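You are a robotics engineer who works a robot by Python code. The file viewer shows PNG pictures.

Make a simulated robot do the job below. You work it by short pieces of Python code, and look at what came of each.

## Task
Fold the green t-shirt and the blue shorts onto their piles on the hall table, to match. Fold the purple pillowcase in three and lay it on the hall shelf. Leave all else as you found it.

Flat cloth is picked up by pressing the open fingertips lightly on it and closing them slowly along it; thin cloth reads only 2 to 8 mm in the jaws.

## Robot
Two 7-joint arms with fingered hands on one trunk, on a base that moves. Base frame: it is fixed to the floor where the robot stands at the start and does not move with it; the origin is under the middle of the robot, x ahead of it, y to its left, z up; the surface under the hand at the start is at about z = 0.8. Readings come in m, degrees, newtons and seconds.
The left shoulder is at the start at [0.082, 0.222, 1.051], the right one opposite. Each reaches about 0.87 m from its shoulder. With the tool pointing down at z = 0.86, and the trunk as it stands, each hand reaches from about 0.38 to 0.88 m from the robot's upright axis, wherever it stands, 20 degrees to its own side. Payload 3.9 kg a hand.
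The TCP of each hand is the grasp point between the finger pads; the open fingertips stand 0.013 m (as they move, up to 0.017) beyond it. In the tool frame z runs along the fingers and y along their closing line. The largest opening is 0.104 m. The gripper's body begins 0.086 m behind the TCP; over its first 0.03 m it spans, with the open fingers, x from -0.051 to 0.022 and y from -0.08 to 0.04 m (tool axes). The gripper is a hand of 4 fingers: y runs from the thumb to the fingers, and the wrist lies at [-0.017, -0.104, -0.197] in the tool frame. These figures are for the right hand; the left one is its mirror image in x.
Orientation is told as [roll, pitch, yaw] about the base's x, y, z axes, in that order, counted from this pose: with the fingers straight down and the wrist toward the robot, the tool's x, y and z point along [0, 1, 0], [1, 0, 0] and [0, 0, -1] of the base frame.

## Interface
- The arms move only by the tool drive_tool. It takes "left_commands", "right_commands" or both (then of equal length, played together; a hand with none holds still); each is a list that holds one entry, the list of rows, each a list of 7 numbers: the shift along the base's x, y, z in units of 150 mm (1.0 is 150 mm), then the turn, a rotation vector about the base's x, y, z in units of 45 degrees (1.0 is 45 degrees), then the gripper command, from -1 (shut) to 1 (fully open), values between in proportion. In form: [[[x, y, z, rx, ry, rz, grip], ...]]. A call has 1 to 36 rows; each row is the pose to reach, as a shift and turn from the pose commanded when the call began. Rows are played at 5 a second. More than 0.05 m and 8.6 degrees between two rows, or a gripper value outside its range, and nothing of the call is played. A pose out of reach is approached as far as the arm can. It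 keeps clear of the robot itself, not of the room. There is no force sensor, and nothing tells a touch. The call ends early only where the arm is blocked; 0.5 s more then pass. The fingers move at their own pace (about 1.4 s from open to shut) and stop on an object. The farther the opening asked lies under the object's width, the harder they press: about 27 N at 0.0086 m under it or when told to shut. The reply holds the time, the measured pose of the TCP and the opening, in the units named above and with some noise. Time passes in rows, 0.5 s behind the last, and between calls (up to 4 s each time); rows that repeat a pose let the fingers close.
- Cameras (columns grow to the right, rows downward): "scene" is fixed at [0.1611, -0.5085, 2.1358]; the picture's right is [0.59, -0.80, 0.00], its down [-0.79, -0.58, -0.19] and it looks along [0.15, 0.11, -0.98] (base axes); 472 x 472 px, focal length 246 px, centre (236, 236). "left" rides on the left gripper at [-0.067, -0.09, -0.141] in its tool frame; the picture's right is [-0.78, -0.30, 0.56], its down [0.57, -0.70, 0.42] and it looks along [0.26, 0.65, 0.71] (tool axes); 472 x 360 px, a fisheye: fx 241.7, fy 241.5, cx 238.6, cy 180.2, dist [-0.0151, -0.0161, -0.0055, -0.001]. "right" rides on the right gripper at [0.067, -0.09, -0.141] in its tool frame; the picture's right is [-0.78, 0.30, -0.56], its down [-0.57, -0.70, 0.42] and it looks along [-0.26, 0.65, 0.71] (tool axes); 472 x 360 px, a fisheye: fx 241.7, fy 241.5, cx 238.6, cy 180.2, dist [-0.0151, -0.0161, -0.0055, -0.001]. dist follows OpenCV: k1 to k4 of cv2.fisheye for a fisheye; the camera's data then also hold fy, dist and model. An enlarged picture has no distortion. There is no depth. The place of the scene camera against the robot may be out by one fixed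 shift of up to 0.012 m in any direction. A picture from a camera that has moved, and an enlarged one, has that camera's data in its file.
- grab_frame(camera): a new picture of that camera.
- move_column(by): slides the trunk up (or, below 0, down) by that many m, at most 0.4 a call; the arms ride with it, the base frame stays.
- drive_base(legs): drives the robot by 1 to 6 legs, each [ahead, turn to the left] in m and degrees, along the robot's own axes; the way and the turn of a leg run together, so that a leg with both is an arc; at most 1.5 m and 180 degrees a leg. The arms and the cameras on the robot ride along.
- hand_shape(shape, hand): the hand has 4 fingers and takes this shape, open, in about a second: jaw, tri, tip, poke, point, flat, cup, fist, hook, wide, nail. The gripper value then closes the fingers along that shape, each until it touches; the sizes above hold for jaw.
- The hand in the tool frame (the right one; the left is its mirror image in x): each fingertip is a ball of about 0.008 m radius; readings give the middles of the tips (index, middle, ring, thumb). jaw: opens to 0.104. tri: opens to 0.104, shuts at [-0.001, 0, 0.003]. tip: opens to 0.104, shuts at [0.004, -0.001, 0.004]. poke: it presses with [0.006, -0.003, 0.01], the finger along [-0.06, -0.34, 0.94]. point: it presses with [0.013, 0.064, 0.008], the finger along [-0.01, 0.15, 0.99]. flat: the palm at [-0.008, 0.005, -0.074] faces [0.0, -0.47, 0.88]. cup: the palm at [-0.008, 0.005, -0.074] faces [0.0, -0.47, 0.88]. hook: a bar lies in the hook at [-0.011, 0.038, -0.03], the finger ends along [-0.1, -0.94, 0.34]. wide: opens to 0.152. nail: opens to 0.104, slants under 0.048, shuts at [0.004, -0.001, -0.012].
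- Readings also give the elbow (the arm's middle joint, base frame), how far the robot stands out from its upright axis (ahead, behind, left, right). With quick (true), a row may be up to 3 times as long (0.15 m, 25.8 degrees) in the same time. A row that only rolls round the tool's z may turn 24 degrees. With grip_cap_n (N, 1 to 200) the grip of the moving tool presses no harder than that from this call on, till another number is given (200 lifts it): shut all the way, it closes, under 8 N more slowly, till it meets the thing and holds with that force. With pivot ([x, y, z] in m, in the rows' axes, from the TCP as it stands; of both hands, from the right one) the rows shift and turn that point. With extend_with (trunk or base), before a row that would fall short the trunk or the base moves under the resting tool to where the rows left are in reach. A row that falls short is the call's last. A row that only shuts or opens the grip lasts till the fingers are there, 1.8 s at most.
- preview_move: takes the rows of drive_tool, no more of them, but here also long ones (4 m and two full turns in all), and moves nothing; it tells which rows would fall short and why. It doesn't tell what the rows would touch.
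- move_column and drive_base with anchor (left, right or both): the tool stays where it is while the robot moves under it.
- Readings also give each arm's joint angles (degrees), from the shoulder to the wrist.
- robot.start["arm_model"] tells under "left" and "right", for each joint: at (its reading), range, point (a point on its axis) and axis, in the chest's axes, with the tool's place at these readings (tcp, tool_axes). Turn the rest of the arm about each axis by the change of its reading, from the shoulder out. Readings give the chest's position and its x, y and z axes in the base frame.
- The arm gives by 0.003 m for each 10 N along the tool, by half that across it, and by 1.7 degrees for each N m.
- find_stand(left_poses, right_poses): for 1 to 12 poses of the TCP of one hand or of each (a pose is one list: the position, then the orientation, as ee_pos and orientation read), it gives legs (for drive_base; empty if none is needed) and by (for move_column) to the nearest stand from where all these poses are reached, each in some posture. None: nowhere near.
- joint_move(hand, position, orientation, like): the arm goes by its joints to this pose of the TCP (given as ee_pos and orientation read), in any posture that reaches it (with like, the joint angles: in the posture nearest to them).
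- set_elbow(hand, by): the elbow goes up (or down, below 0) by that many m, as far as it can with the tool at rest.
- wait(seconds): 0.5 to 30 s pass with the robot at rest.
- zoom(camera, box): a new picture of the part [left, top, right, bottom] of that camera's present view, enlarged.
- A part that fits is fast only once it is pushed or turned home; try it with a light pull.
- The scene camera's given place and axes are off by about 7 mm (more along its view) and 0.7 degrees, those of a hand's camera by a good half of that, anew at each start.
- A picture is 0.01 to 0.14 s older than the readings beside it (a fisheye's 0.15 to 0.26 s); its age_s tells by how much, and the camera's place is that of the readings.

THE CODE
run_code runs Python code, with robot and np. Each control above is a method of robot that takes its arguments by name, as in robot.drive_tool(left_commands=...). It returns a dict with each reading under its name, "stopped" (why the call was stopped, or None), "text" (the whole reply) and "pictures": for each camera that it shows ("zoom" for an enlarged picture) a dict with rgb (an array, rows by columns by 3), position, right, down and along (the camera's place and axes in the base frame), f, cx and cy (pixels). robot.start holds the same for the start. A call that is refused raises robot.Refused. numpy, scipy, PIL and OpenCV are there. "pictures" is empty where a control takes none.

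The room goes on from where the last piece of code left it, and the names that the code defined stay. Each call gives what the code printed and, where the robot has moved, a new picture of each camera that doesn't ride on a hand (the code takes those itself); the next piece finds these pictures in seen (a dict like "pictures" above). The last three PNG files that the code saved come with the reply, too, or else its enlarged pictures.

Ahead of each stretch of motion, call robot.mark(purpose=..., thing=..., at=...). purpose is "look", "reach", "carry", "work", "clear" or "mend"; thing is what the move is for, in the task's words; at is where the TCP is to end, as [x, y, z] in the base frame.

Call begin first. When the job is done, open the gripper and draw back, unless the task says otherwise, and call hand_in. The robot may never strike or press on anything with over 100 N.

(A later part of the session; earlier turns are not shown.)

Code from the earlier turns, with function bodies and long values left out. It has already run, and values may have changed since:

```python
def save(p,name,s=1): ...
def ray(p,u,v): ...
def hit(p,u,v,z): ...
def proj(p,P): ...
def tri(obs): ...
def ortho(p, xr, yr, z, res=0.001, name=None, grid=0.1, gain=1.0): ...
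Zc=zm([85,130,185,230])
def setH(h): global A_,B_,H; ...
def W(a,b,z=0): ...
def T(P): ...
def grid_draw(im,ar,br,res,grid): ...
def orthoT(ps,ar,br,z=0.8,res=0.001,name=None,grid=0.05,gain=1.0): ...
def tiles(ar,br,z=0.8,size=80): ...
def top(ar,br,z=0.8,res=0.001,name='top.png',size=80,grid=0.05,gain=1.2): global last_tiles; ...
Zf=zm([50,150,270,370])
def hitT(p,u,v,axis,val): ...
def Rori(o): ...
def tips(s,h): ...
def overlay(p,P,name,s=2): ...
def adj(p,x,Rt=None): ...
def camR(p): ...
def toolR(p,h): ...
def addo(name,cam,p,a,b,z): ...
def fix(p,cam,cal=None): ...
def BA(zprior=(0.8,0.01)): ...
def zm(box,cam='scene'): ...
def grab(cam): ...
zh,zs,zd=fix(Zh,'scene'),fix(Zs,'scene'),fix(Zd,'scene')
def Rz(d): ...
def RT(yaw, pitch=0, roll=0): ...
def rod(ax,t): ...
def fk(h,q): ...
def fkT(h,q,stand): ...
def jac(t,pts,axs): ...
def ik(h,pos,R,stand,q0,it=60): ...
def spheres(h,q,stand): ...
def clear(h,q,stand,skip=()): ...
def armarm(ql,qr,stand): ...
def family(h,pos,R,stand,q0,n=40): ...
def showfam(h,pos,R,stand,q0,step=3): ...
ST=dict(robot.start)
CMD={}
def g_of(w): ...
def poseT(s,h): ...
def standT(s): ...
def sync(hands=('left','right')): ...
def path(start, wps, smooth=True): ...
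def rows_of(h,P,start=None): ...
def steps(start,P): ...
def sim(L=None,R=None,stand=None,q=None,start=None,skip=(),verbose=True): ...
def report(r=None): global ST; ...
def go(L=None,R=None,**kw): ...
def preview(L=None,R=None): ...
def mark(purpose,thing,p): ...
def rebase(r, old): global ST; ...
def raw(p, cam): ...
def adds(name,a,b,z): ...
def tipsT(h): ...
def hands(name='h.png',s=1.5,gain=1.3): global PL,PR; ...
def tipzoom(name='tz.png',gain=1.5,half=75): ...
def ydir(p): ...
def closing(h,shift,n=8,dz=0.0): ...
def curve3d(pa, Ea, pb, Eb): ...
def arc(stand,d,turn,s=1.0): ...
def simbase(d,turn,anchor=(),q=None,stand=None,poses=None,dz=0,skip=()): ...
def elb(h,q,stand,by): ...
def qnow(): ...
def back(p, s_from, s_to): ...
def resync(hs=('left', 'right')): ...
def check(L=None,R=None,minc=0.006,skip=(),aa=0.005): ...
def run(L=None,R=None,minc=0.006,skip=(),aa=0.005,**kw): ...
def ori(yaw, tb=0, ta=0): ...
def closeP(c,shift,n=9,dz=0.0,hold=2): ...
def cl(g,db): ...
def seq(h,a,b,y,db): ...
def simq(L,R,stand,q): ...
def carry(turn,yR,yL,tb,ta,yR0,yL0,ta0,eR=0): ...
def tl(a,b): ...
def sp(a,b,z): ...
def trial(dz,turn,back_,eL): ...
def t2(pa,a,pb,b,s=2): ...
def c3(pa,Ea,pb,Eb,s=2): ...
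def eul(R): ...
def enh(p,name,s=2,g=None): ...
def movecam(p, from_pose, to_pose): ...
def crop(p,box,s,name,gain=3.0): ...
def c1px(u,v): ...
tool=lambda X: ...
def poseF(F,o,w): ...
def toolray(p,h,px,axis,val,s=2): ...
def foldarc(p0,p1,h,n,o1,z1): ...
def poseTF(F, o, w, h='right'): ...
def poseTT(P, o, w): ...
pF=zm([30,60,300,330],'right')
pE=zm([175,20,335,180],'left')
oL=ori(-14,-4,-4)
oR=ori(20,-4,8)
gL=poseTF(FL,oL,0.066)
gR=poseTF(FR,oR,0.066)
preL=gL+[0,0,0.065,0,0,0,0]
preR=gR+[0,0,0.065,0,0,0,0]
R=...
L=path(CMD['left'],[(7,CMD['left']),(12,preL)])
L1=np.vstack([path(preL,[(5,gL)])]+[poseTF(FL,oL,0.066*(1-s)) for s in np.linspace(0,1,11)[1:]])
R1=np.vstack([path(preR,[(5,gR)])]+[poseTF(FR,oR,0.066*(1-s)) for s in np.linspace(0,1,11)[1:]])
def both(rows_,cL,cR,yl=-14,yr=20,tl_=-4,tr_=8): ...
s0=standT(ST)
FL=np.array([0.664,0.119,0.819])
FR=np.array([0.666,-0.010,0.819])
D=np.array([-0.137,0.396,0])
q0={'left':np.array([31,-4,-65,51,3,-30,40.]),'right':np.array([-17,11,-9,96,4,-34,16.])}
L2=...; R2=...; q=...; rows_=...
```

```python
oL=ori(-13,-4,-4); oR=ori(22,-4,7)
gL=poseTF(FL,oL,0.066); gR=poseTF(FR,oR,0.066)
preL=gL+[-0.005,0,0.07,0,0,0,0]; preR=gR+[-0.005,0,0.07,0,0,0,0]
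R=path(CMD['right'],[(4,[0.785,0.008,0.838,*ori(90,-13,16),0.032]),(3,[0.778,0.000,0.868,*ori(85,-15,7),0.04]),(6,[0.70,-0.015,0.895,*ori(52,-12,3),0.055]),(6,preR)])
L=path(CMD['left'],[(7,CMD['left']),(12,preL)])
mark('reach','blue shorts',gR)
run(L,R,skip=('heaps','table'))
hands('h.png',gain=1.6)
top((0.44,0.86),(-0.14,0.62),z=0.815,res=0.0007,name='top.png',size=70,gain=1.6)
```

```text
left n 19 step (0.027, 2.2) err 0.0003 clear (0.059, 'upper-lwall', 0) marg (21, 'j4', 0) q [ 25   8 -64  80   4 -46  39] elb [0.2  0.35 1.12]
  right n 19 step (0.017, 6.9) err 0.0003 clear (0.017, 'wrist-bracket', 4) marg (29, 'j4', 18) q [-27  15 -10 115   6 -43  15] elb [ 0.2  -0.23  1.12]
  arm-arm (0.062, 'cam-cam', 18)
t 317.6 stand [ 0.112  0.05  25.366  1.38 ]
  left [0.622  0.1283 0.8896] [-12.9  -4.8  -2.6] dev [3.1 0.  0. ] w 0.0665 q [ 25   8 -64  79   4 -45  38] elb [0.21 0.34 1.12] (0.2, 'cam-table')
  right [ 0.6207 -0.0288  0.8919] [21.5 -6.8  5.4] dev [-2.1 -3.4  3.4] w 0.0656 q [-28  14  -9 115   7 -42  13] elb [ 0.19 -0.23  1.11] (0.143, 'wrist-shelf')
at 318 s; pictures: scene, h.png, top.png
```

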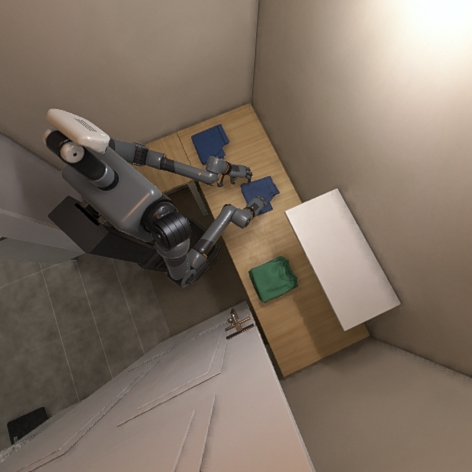

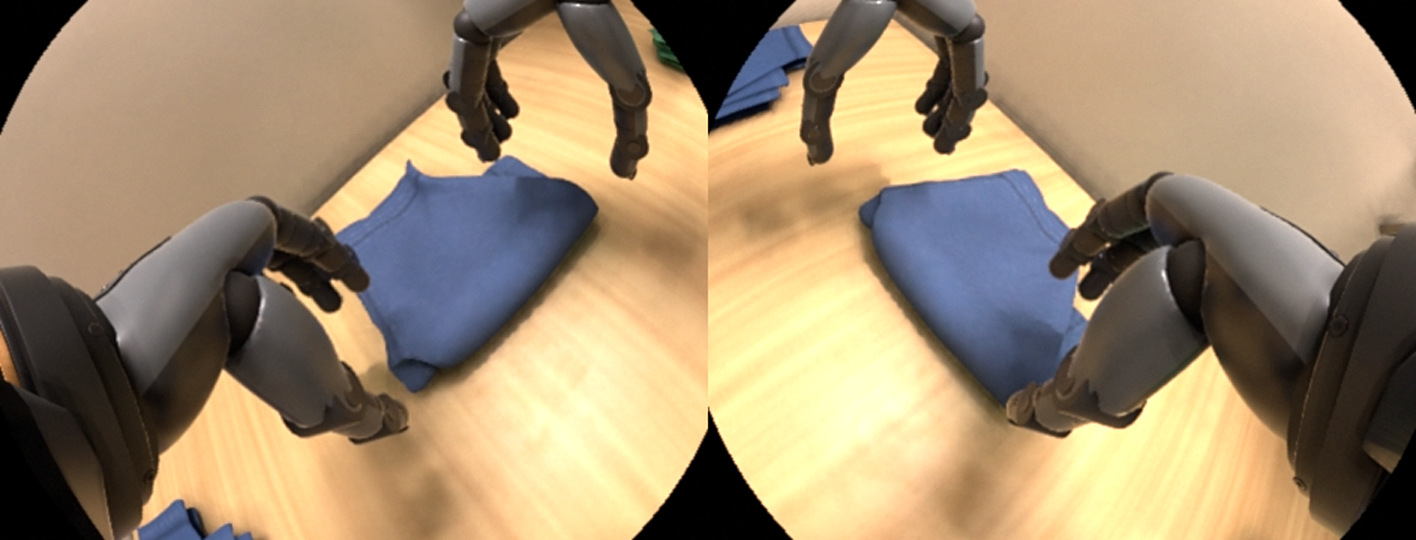

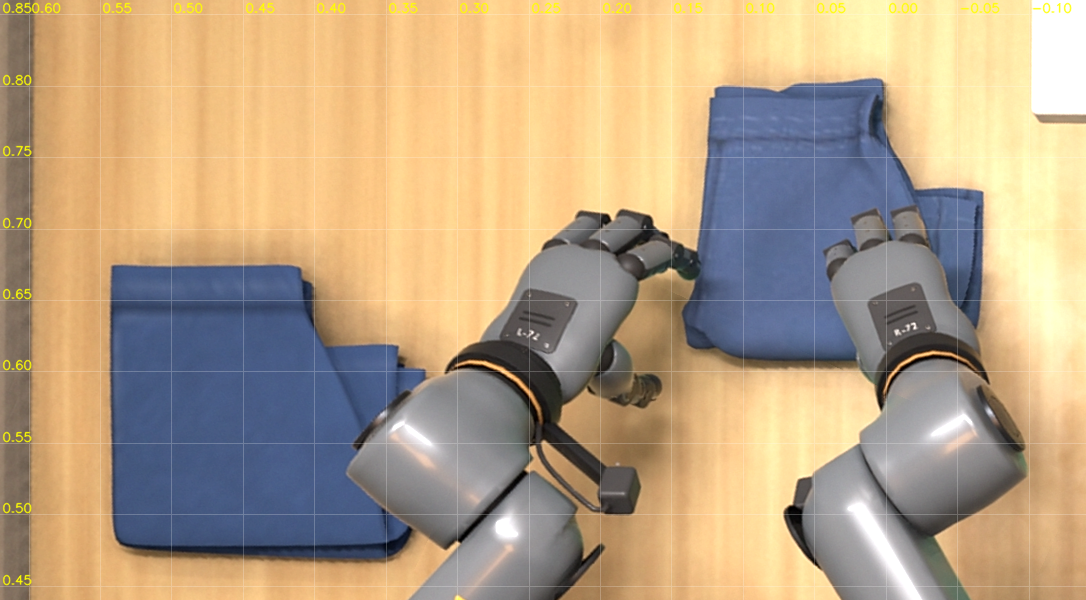

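```python
resync()
FL=np.array([0.660,0.112,0.8185]); FR=np.array([0.664,-0.004,0.8185])
def pin(F,yaw,rol,w,dz=0.0125): return poseTF(F,[yaw,-min(18,np.degrees(np.arcsin(dz/(w+0.016)))),rol],w)
ws=np.linspace(0.064,0,12)
L1=np.vstack([path(CMD['left'],[(6,pin(FL,-13,-3,ws[0]))])]+[pin(FL+[0,0,0.001*(w<0.02)],-13,-3,w) for w in ws[1:]]); L1=np.vstack([L1,L1[-1],L1[-1]])
R1=np.vstack([path(CMD['right'],[(6,pin(FR,22,5,ws[0]))])]+[pin(FR+[0,0,0.001*(w<0.02)],22,5,w) for w in ws[1:]]); R1=np.vstack([R1,R1[-1],R1[-1]])
q=sim(L1,R1,skip=('heaps','table')); preview(L1,R1)
for P in(L1,R1):
    print([np.round(p[:3]+RT(*p[3:6])@[0,-p[6]/2-0.008,0.003],3) for p in P[5:17:2]])
```

```text
left n 19 step (0.018, 1.9) err 0.0003 clear (0.156, 'wrist-side', 12) marg (17, 'j2', 14) q [ 18  -6 -52  49 -31 -13  51] elb [0.2  0.27 1.11]
  right n 19 step (0.018, 1.9) err 0.0002 clear (0.141, 'wrist-shelf', 0) marg (29, 'j4', 0) q [-21   9  -8  94   4 -18   9] elb [ 0.21 -0.19  1.1 ]
  arm-arm (0.048, 'cam-cam', 16)
every row is in reach
left fingertips at the last pose, as now bent (base frame): [[0.644, -0.253, 0.831], [0.659, -0.237, 0.83], [0.673, -0.22, 0.832], [0.594, -0.192, 0.806]]
right fingertips at the last pose, as now bent (base frame): [[0.609, -0.322, 0.83], [0.607, -0.343, 0.828], [0.604, -0.365, 0.83], [0.53, -0.322, 0.804]]
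[array([0.583, 0.13 , 0.807]), array([0.594, 0.127, 0.807]), array([0.606, 0.125, 0.807]), array([0.618, 0.122, 0.807]), array([0.629, 0.119, 0.81 ]), array([0.639, 0.117, 0.814])]
[array([ 0.591, -0.034,  0.807]), array([ 0.602, -0.029,  0.807]), array([ 0.613, -0.025,  0.807]), array([ 0.624, -0.02 ,  0.807]), array([ 0.634, -0.016,  0.81 ]), array([ 0.645, -0.012,  0.814])]
at 318 s; pictures: scene
```

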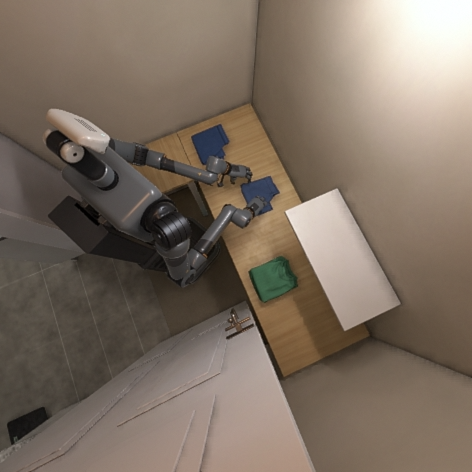

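```python
mark('reach','blue shorts',R1[-1])
run(L1,R1,skip=('heaps','table'),grip_cap_n=20)
hands('h.png',gain=1.6); tipzoom(gain=2)
top((0.52,0.86),(-0.14,0.24),z=0.815,res=0.0005,name='top.png',size=60,gain=1.6)
```

```text
left n 19 step (0.018, 1.9) err 0.0003 clear (0.156, 'wrist-side', 12) marg (17, 'j2', 14) q [ 18  -6 -52  49 -31 -13  51] elb [0.2  0.27 1.11]
  right n 19 step (0.018, 1.9) err 0.0002 clear (0.141, 'wrist-shelf', 0) marg (29, 'j4', 0) q [-21   9  -8  94   4 -18   9] elb [ 0.21 -0.19  1.1 ]
  arm-arm (0.048, 'cam-cam', 16)
t 321.8 stand [ 0.112  0.049 25.366  1.381]
  left [0.6491 0.1136 0.823 ] [-13.2 -18.4  -3. ] dev [-2.3 -0.6  2.2] w 0.0112 q [ 20  -4 -56  48 -38 -12  64] elb [0.21 0.28 1.11] (0.082, 'wrist-table')
  right [ 0.6559 -0.0074  0.8207] [ 21.8 -18.4   5.3] dev [-0.   0.3 -0.1] w 0.0103 q [-21  10  -9  93   1 -15  13] elb [ 0.21 -0.19  1.1 ] (0.105, 'cam-table')
at 322 s; pictures: scene, h.png, tz.png, top.png
```

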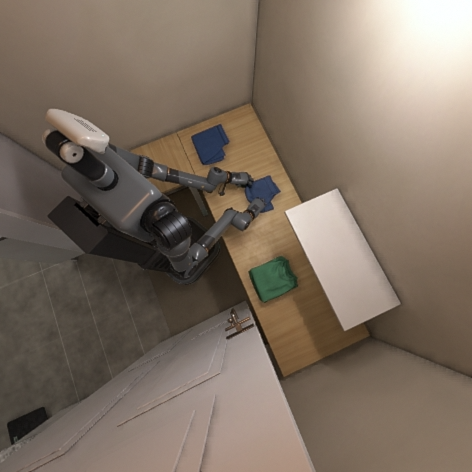

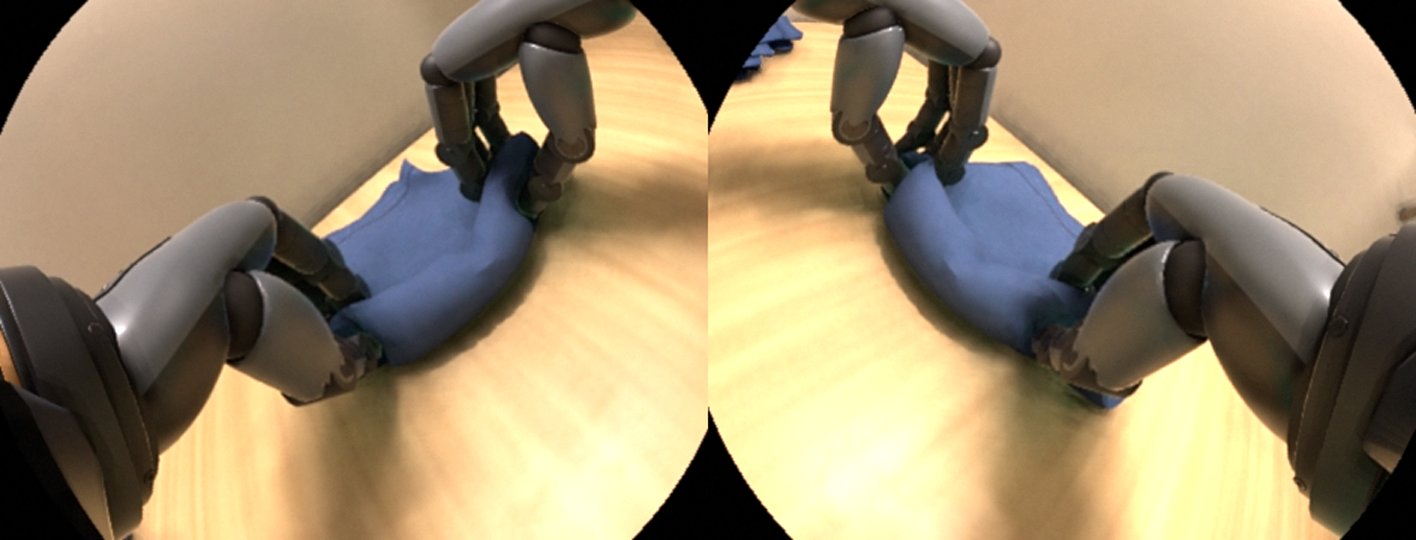

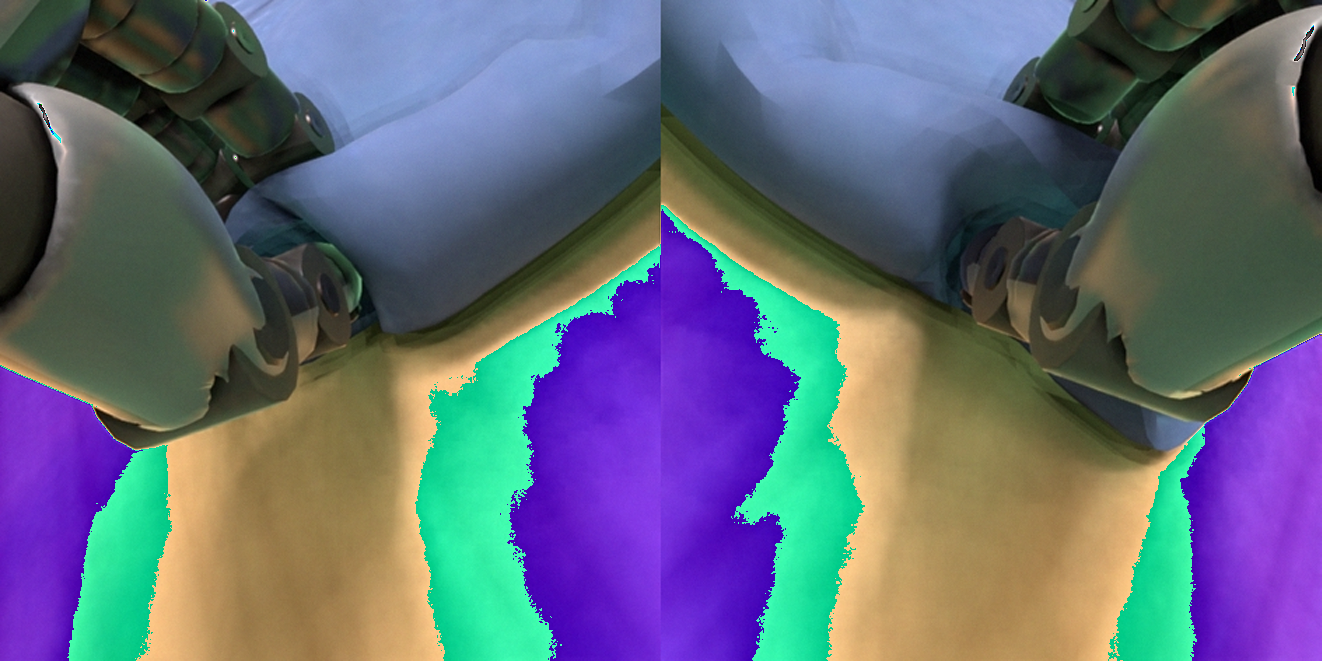

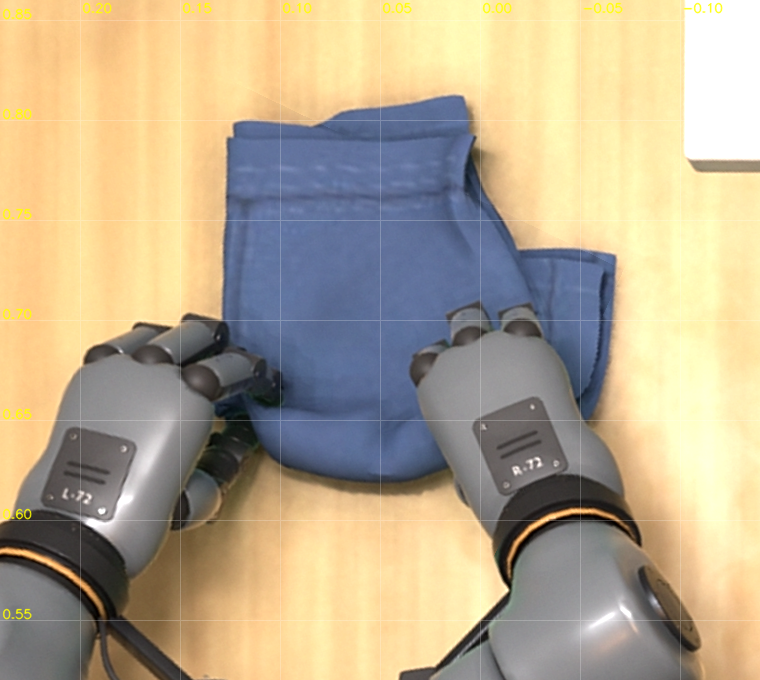

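```python
cL=CMD['left'].copy(); cR=CMD['right'].copy(); D=np.array([-0.130,0.403,0])
def two(spec,cL0,cR0):
    Ls=[(n,[*(cL[:3]+d+[0,0.003,0]),*ori(yl,tb,tl_),0]) for n,d,tb,yl,tl_,yr,tr_ in spec]
    Rs=[(n,[*(cR[:3]+d-[0.002,0.004,0]),*ori(yr,tb,tr_),0]) for n,d,tb,yl,tl_,yr,tr_ in spec]
    return path(cL0,Ls),path(cR0,Rs)
spec=[(8,np.array([0.035,0.02,0.14]),-20,-12,-4,24,10),(15,D+[0.10,0,0.185],-24,-5,-1,32,11)]
L2,R2=two(spec,cL,cR)
q=sim(L2,R2,skip=('heaps','table'))
spec2=[(4,D+[0.085,0,0.135],-27,-5,-1,32,11),(8,D+[0,0,0.030],-30,-5,-1,32,11)]
L3,R3=two(spec2,L2[-1],R2[-1])
q=sim(L3,R3,q=q,start={'left':L2[-1],'right':R2[-1]},skip=('heaps','table'))
preview(np.vstack([L2,L3]),np.vstack([R2,R3]))
```

```text
left n 23 step (0.038, 0.8) err 0.0002 clear (0.024, 'upper-lwall', 22) marg (21, 'j2', 0) q [ 31  59 -59  90  16  -8  49] elb [0.12 0.54 1.25]
  right n 23 step (0.038, 0.9) err 0.0003 clear (0.121, 'hand-shelf', 7) marg (3, 'j2', 16) q [ 10 -20 -30  72 -60 -43  53] elb [0.28 0.01 1.12]
  arm-arm (0.036, 'cam-cam', 12)
  left n 12 step (0.023, 1.0) err 0.0002 clear (0.027, 'upper-lwall', 0) marg (55, 'j4', 0) q [  5  40 -39  73   3  13  32] elb [0.05 0.45 1.15]
  right n 12 step (0.023, 1.0) err 0.0002 clear (0.071, 'wrist-side', 11) marg (3, 'j2', 0) q [ 11 -15 -46  42 -91 -48 106] elb [ 0.29 -0.    1.11]
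  arm-arm (0.032, 'cam-cam', 9)
every row is in reach
left fingertips at the last pose, as now bent (base frame): [[0.715, 0.185, 0.855], [0.725, 0.201, 0.856], [0.732, 0.219, 0.857], [0.704, 0.2, 0.849]]
right fingertips at the last pose, as now bent (base frame): [[0.662, 0.093, 0.853], [0.661, 0.074, 0.855], [0.656, 0.055, 0.857], [0.643, 0.087, 0.845]]
at 322 s; pictures: scene
```

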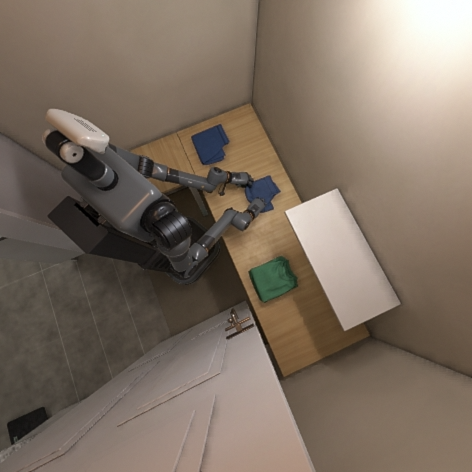

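```python
mark('carry','blue shorts',R3[-1])
run(L2[:19],R2[:19],skip=('heaps','table'))
hands('h.png',gain=1.5)
q=sim(L2[19:],R2[19:],skip=('heaps','table'))
```

```text
left n 19 step (0.038, 0.8) err 0.0002 clear (0.04, 'upper-lwall', 18) marg (21, 'j2', 0) q [ 29  53 -57  94  11 -16  50] elb [0.12 0.53 1.22]
  right n 19 step (0.038, 0.9) err 0.0003 clear (0.121, 'hand-shelf', 7) marg (3, 'j2', 16) q [ -1 -20 -27  84 -56 -39  41] elb [ 0.24 -0.01  1.11]
  arm-arm (0.036, 'cam-cam', 12)
t 326.2 stand [ 0.113  0.049 25.366  1.381]
  left [0.6312 0.4558 1.005 ] [ -6.3 -23.7   1.3] dev [-1.6 -0.9  2.8] w 0.009 q [ 30  54 -59  94   6 -15  55] elb [0.13 0.53 1.23] (0.037, 'upper-lwall')
  right [0.6341 0.3257 1.0031] [ 28.9 -26.   -2.3] dev [-1.2 -1.2  0.9] w 0.0093 q [ 19  12 -53  88 -37 -59  70] elb [ 0.39 -0.1   1.11] (0.226, 'wrist-heaps')
  left n 4 step (0.026, 0.4) err 0.0000 clear (0.023, 'upper-lwall', 3) marg (52, 'j4', 0) q [ 32  60 -60  89  12  -7  55] elb [0.12 0.54 1.25]
  right n 4 step (0.027, 0.6) err 0.0001 clear (0.198, 'fing-lwall', 3) marg (26, 'j2', 2) q [ 26   3 -55  76 -37 -60  72] elb [ 0.39 -0.04  1.12]
  arm-arm (0.036, 'cam-cam', 0)
at 327 s; pictures: scene, h.png
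```

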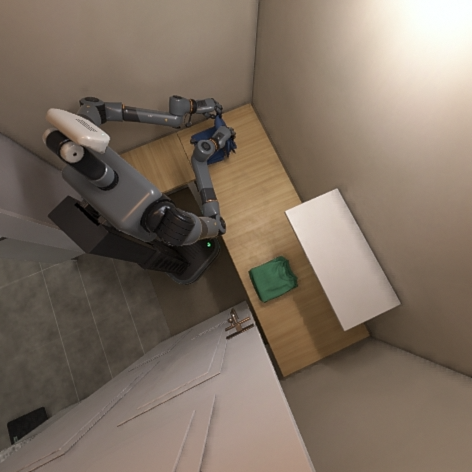

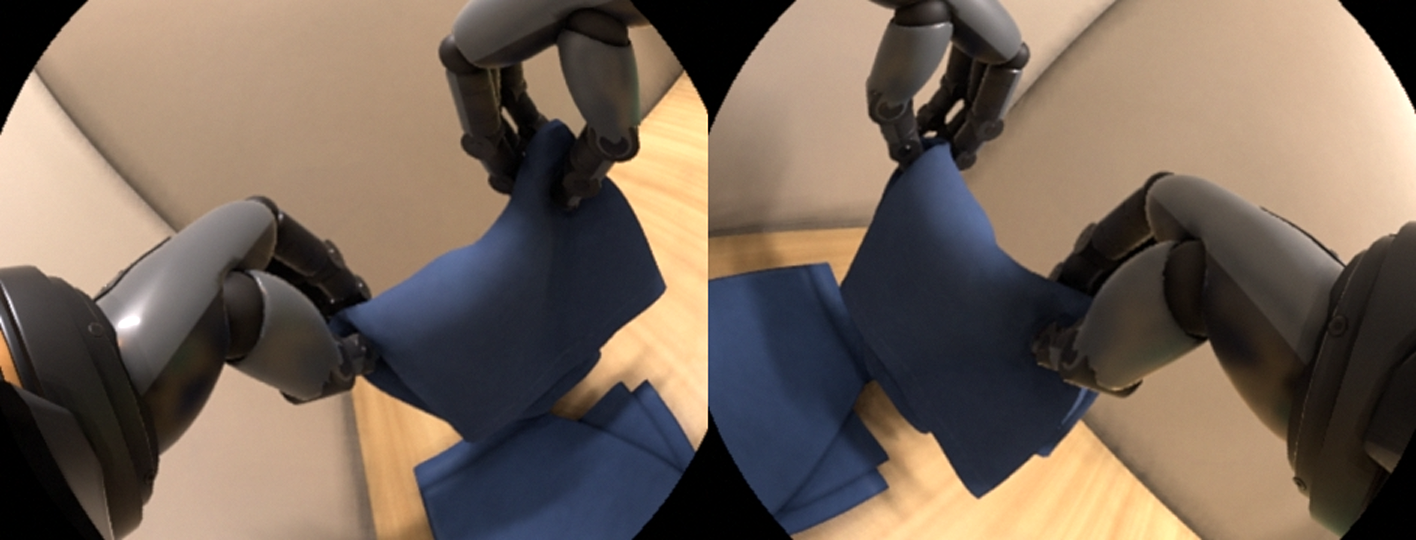

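```python
pE=zm([215,110,465,360],'left'); save({'rgb':np.clip(pE['rgb']*2.6,0,255)},'z1.png',2)
pF=zm([50,110,300,360],'right'); save({'rgb':np.clip(pF['rgb']*2.6,0,255)},'z2.png',2)
pS=zm([185,110,245,170],'scene'); save({'rgb':np.clip(pS['rgb']*2.2,0,255)},'z3.png',2)
print(tl((665,288),(980,497)),tl((470,443),(865,345)),tl((600,352),(925,432)))
```

```text
(array([0.616, 0.279, 0.885]), 0.0027) (array([0.812, 0.53 , 0.608]), 0.0051) (array([0.645, 0.338, 0.845]), 0.0031)
at 329 s; pictures: z1.png, z2.png, z3.png
```

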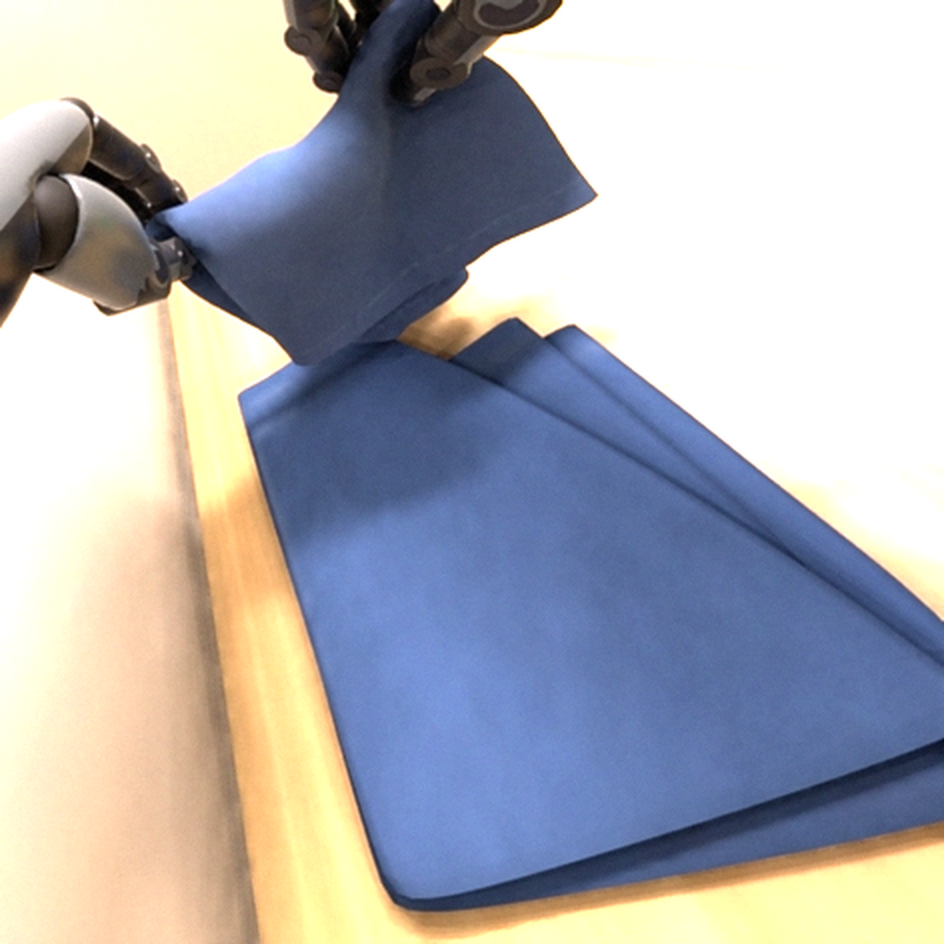

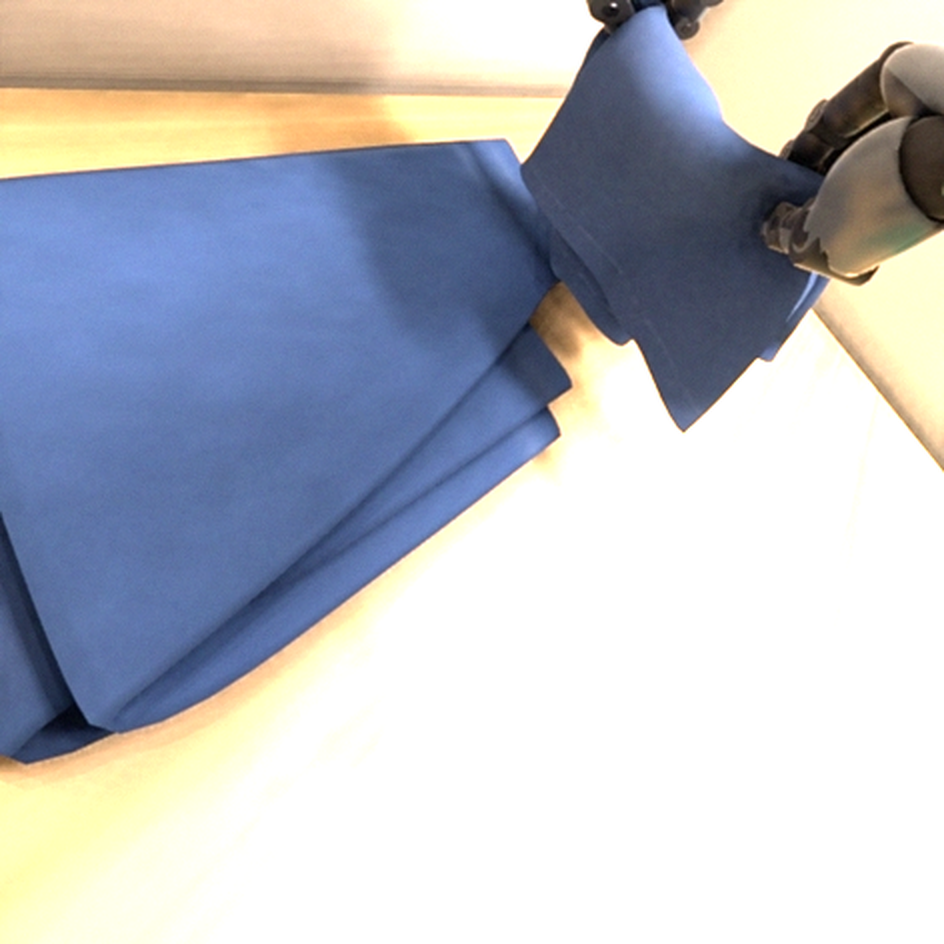

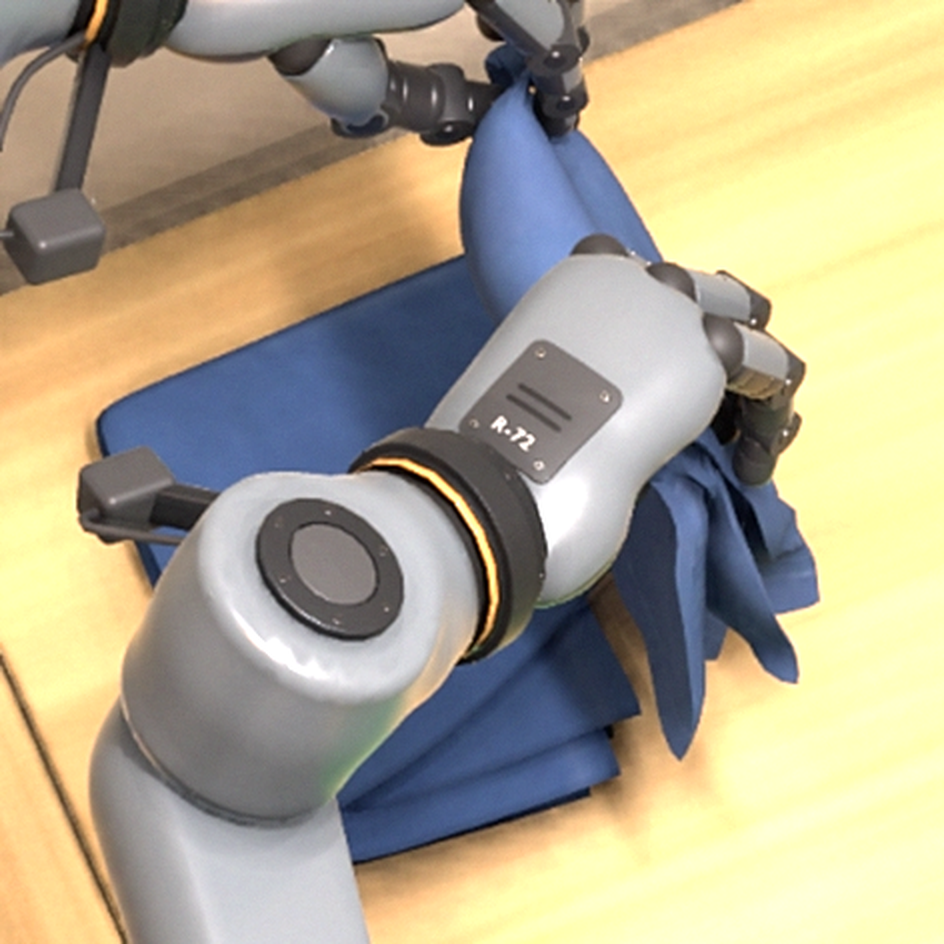

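```python
def at(a,z): return np.array([a-0.6535,0.403,z-0.821])
spec=[(5,at(0.668,1.003),-24,-5,-1,32,11),(2,at(0.657,0.982),-25,-5,-1,32,11),(6,at(0.582,0.915),-28,-5,-1,32,11),(7,at(0.500,0.851),-32,-5,-1,32,11)]
L3,R3=two(spec,CMD['left'],CMD['right']); print(np.round(L3[:,:3],3))
preview(L3,R3)
mark('carry','blue shorts',R3[-1])
run(L3,R3,skip=('heaps','table'))
hands('h.png',gain=1.5)
top((0.40,0.76),(0.26,0.62),z=0.83,res=0.0005,name='top.png',size=60,gain=1.6)
```

```text
[[0.636 0.463 1.002]
 [0.644 0.479 1.002]
 [0.654 0.498 1.003]
 [0.662 0.514 1.003]
 [0.666 0.52  1.003]
 [0.662 0.52  0.995]
 [0.655 0.52  0.982]
 [0.646 0.52  0.971]
 [0.634 0.52  0.959]
 [0.621 0.52  0.948]
 [0.607 0.52  0.936]
 [0.593 0.52  0.925]
 [0.58  0.52  0.915]
 [0.566 0.52  0.904]
 [0.551 0.52  0.892]
 [0.536 0.52  0.88 ]
 [0.521 0.52  0.869]
 [0.509 0.52  0.859]
 [0.501 0.52  0.853]
 [0.498 0.52  0.851]]
every row is in reach
left fingertips at the last pose, as now bent (base frame): [[0.694, 0.196, 0.855], [0.704, 0.212, 0.857], [0.709, 0.232, 0.857], [0.684, 0.213, 0.849]]
right fingertips at the last pose, as now bent (base frame): [[0.642, 0.104, 0.853], [0.64, 0.086, 0.855], [0.633, 0.067, 0.857], [0.622, 0.098, 0.845]]
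  left n 20 step (0.021, 0.8) err 0.0003 clear (0.029, 'wrist-lwall', 4) marg (52, 'j4', 0) q [  0  39 -35  74   0  17  32] elb [0.03 0.44 1.14]
  right n 20 step (0.021, 0.8) err 0.0002 clear (0.067, 'wrist-side', 19) marg (14, 'j2', 18) q [ 21  -9 -73  42 -64 -62 110] elb [ 0.33 -0.01  1.12]
  arm-arm (0.031, 'cam-cam', 17)
t 333.9 stand [ 0.111  0.05  25.355  1.381]
  left [0.4957 0.5199 0.8518] [ -5.6 -32.2   2.1] dev [-2.2 -0.3  1. ] w 0.009 q [ -1  39 -35  74   0  17  31] elb [0.03 0.45 1.14] (0.024, 'wrist-heaps')
  right [0.4998 0.392  0.8506] [ 31.2 -33.   -7.5] dev [-0.6  0.6 -0.2] w 0.0092 q [ 35  -6 -98  45 -36 -71 118] elb [0.37 0.01 1.14] (0.026, 'cam-heaps')
at 334 s; pictures: scene, h.png, top.png
```

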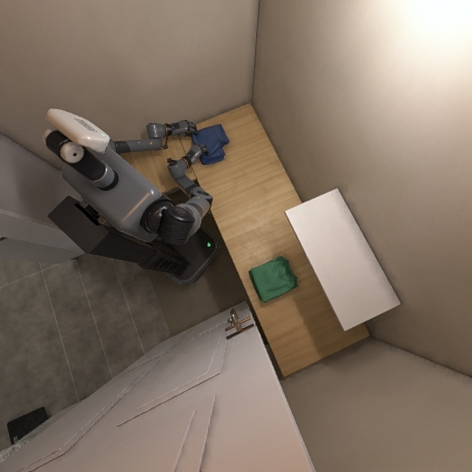

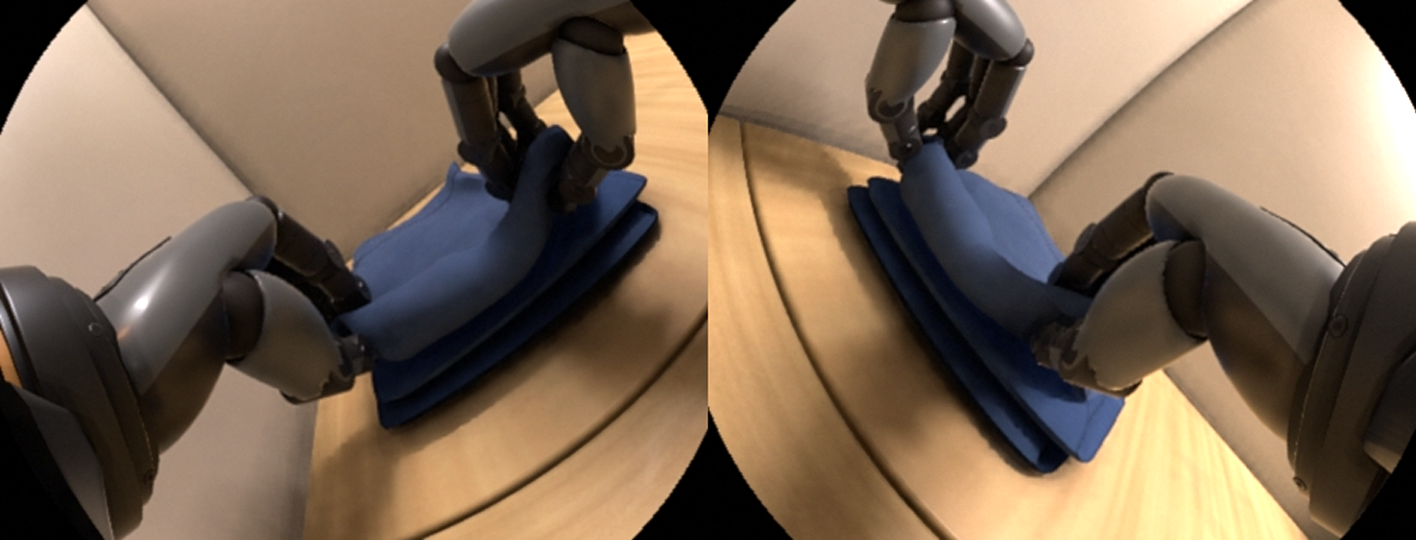

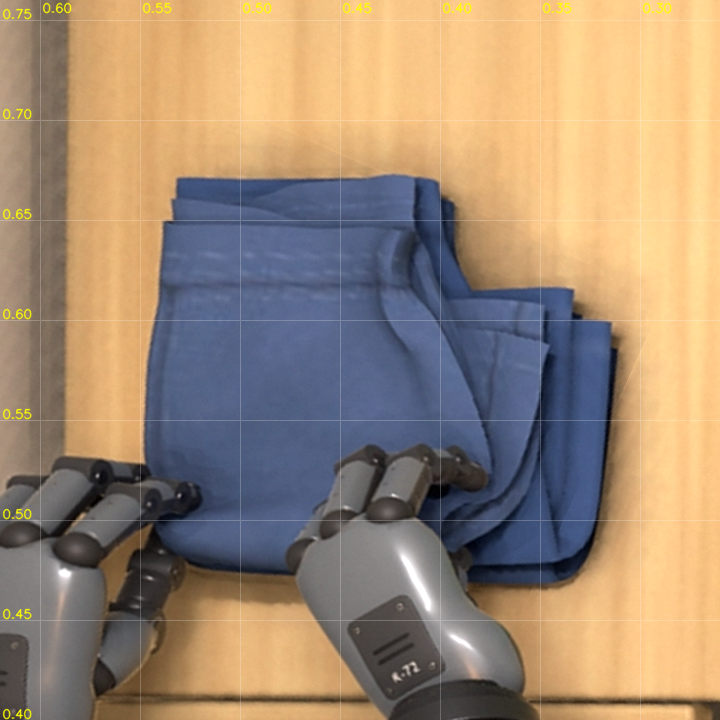

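```python
c1=CMD['left'].copy(); c2=CMD['right'].copy()
def rel(c,d,w,dp=0):
    p=c.copy(); p[:3]+=np.array(d); p[6]=w; p[4]+=dp; return p
L=path(c1,[(5,rel(c1,[-0.021,0,0.003],0.042,8)),(4,rel(c1,[-0.045,-0.004,0.045],0.05,10)),(4,rel(c1,[-0.075,-0.02,0.11],0.05,18))])
R=path(c2,[(5,rel(c2,[-0.018,-0.011,0.003],0.042,8)),(4,rel(c2,[-0.035,-0.03,0.045],0.05,10)),(4,rel(c2,[-0.03,-0.12,0.11],0.05,18))])
mark('clear','blue shorts',R[-1])
run(L,R,skip=('heaps','table'))
hands('h.png',gain=1.5)
top((0.40,0.76),(0.26,0.62),z=0.835,res=0.0005,name='top.png',size=60,gain=1.6)
```

```text
left n 13 step (0.024, 2.7) err 0.0003 clear (0.029, 'wrist-lwall', 0) marg (29, 'j4', 12) q [ -5  75 -41 115   5 -11  51] elb [-0.03  0.53  1.28]
  right n 13 step (0.037, 2.7) err 0.0003 clear (0.074, 'wrist-side', 0) marg (18, 'j2', 0) q [ 29  24 -85 107 -23 -89  87] elb [ 0.44 -0.13  1.14]
  arm-arm (0.031, 'cam-cam', 0)
t 337.1 stand [ 0.111  0.05  25.361  1.381]
  left [0.4203 0.5001 0.9616] [ -5.5 -14.3   2.1] dev [-2.6 -0.1  0.8] w 0.0492 q [ -7  75 -39 114   4 -10  50] elb [-0.04  0.53  1.28] (0.038, 'upper-lwall')
  right [0.4695 0.2708 0.9602] [ 31.5 -15.4  -7.6] dev [-0.9 -0.5 -0.6] w 0.0476 q [ 31  24 -88 106 -22 -89  90] elb [ 0.45 -0.12  1.14] (0.172, 'upper-shelf')
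at 337 s; pictures: scene, h.png, top.png
```

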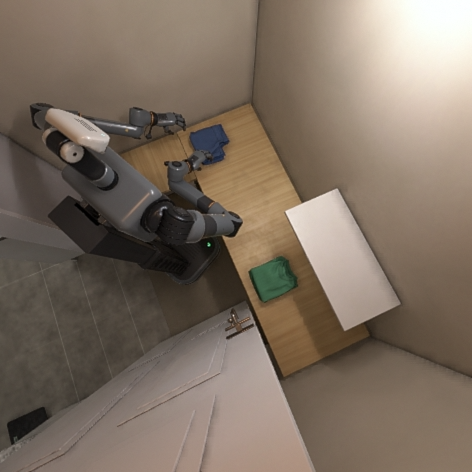

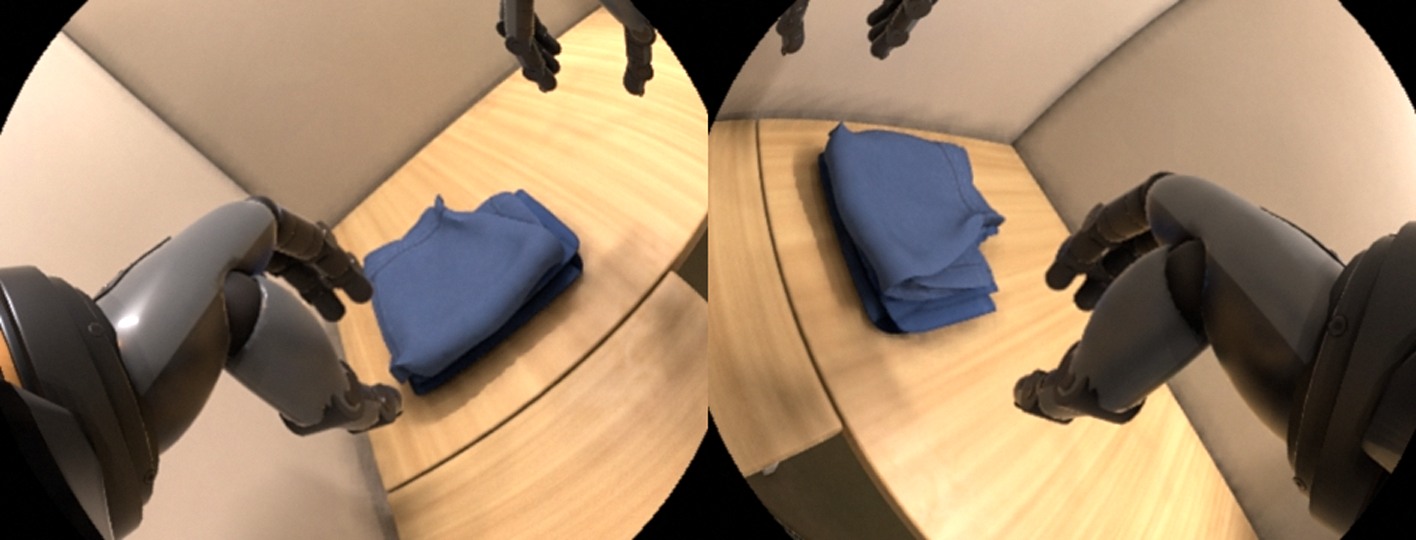

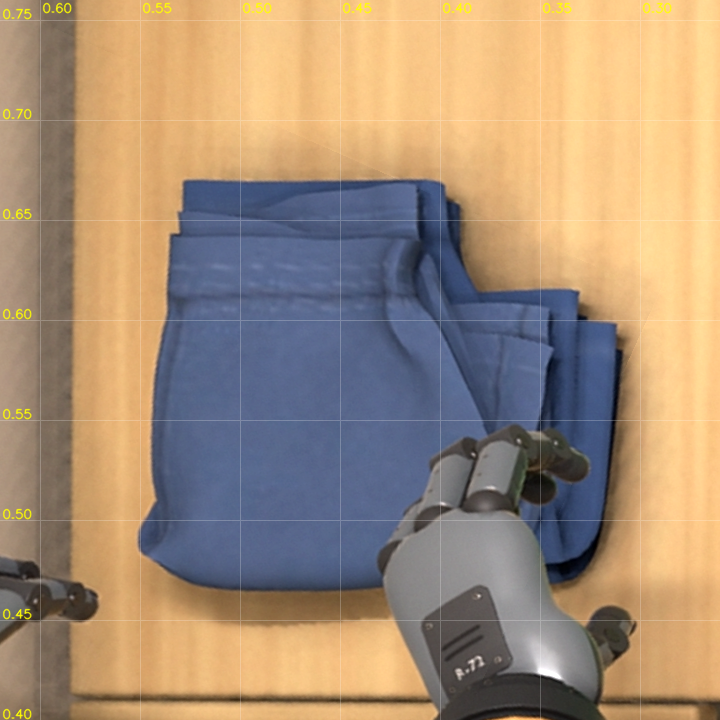

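```python
P0=np.array(W(-0.055,0.47,0.82))
for k,v in list(globals().items()):
    if isinstance(v,dict) and 'rgb' in v and 'position' in v:
        u,w=proj(v,P0); h_,w_=np.asarray(v['rgb']).shape[:2]
        if 0<u<w_ and 0<w<h_: print(k,np.round(T(np.array(v['position'])),2),round(v['f']),int(u),int(w))
top((-0.25,0.45),(0.25,0.65),z=0.82,res=0.0007,name='top.png',size=70,gain=1.4)
```

```text
S0 [ 0.39 -0.36  2.14] 246 104 180
Z0 [ 0.39 -0.36  2.14] 447 63 164
Zc [ 0.39 -0.36  2.14] 1161 93 239
SCN [ 0.39 -0.36  2.13] 246 108 181
Zf [ 0.39 -0.36  2.14] 528 117 65
Zd [ 0.39 -0.36  2.14] 726 309 208
zd [ 0.38 -0.35  2.13] 726 319 209
at 337 s; pictures: top.png
```

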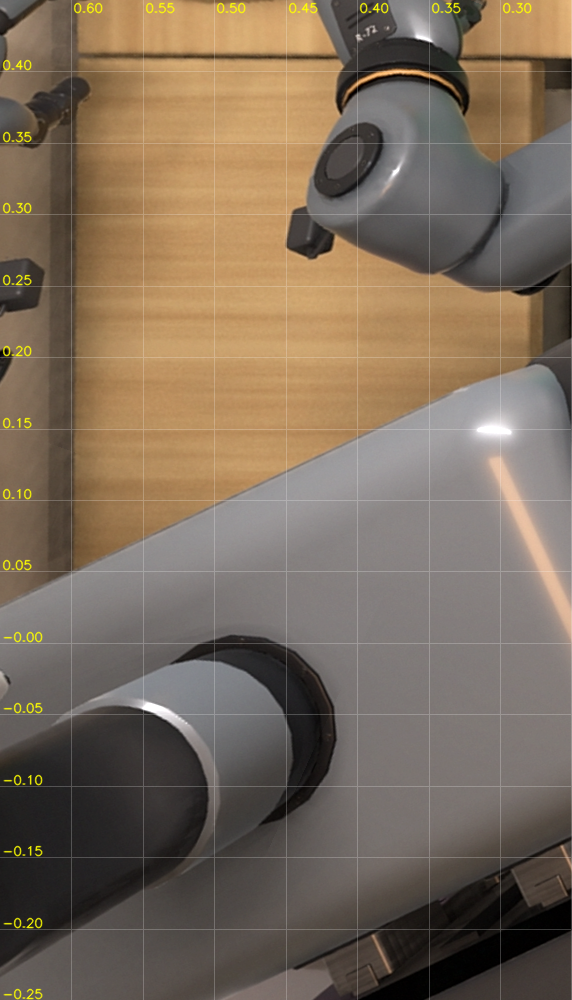

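```python
save(Zc,'z1.png',2); save(zd,'z2.png',2); save(Zf,'z3.png',2)
```

```text
at 337 s; pictures: z1.png, z2.png, z3.png
```

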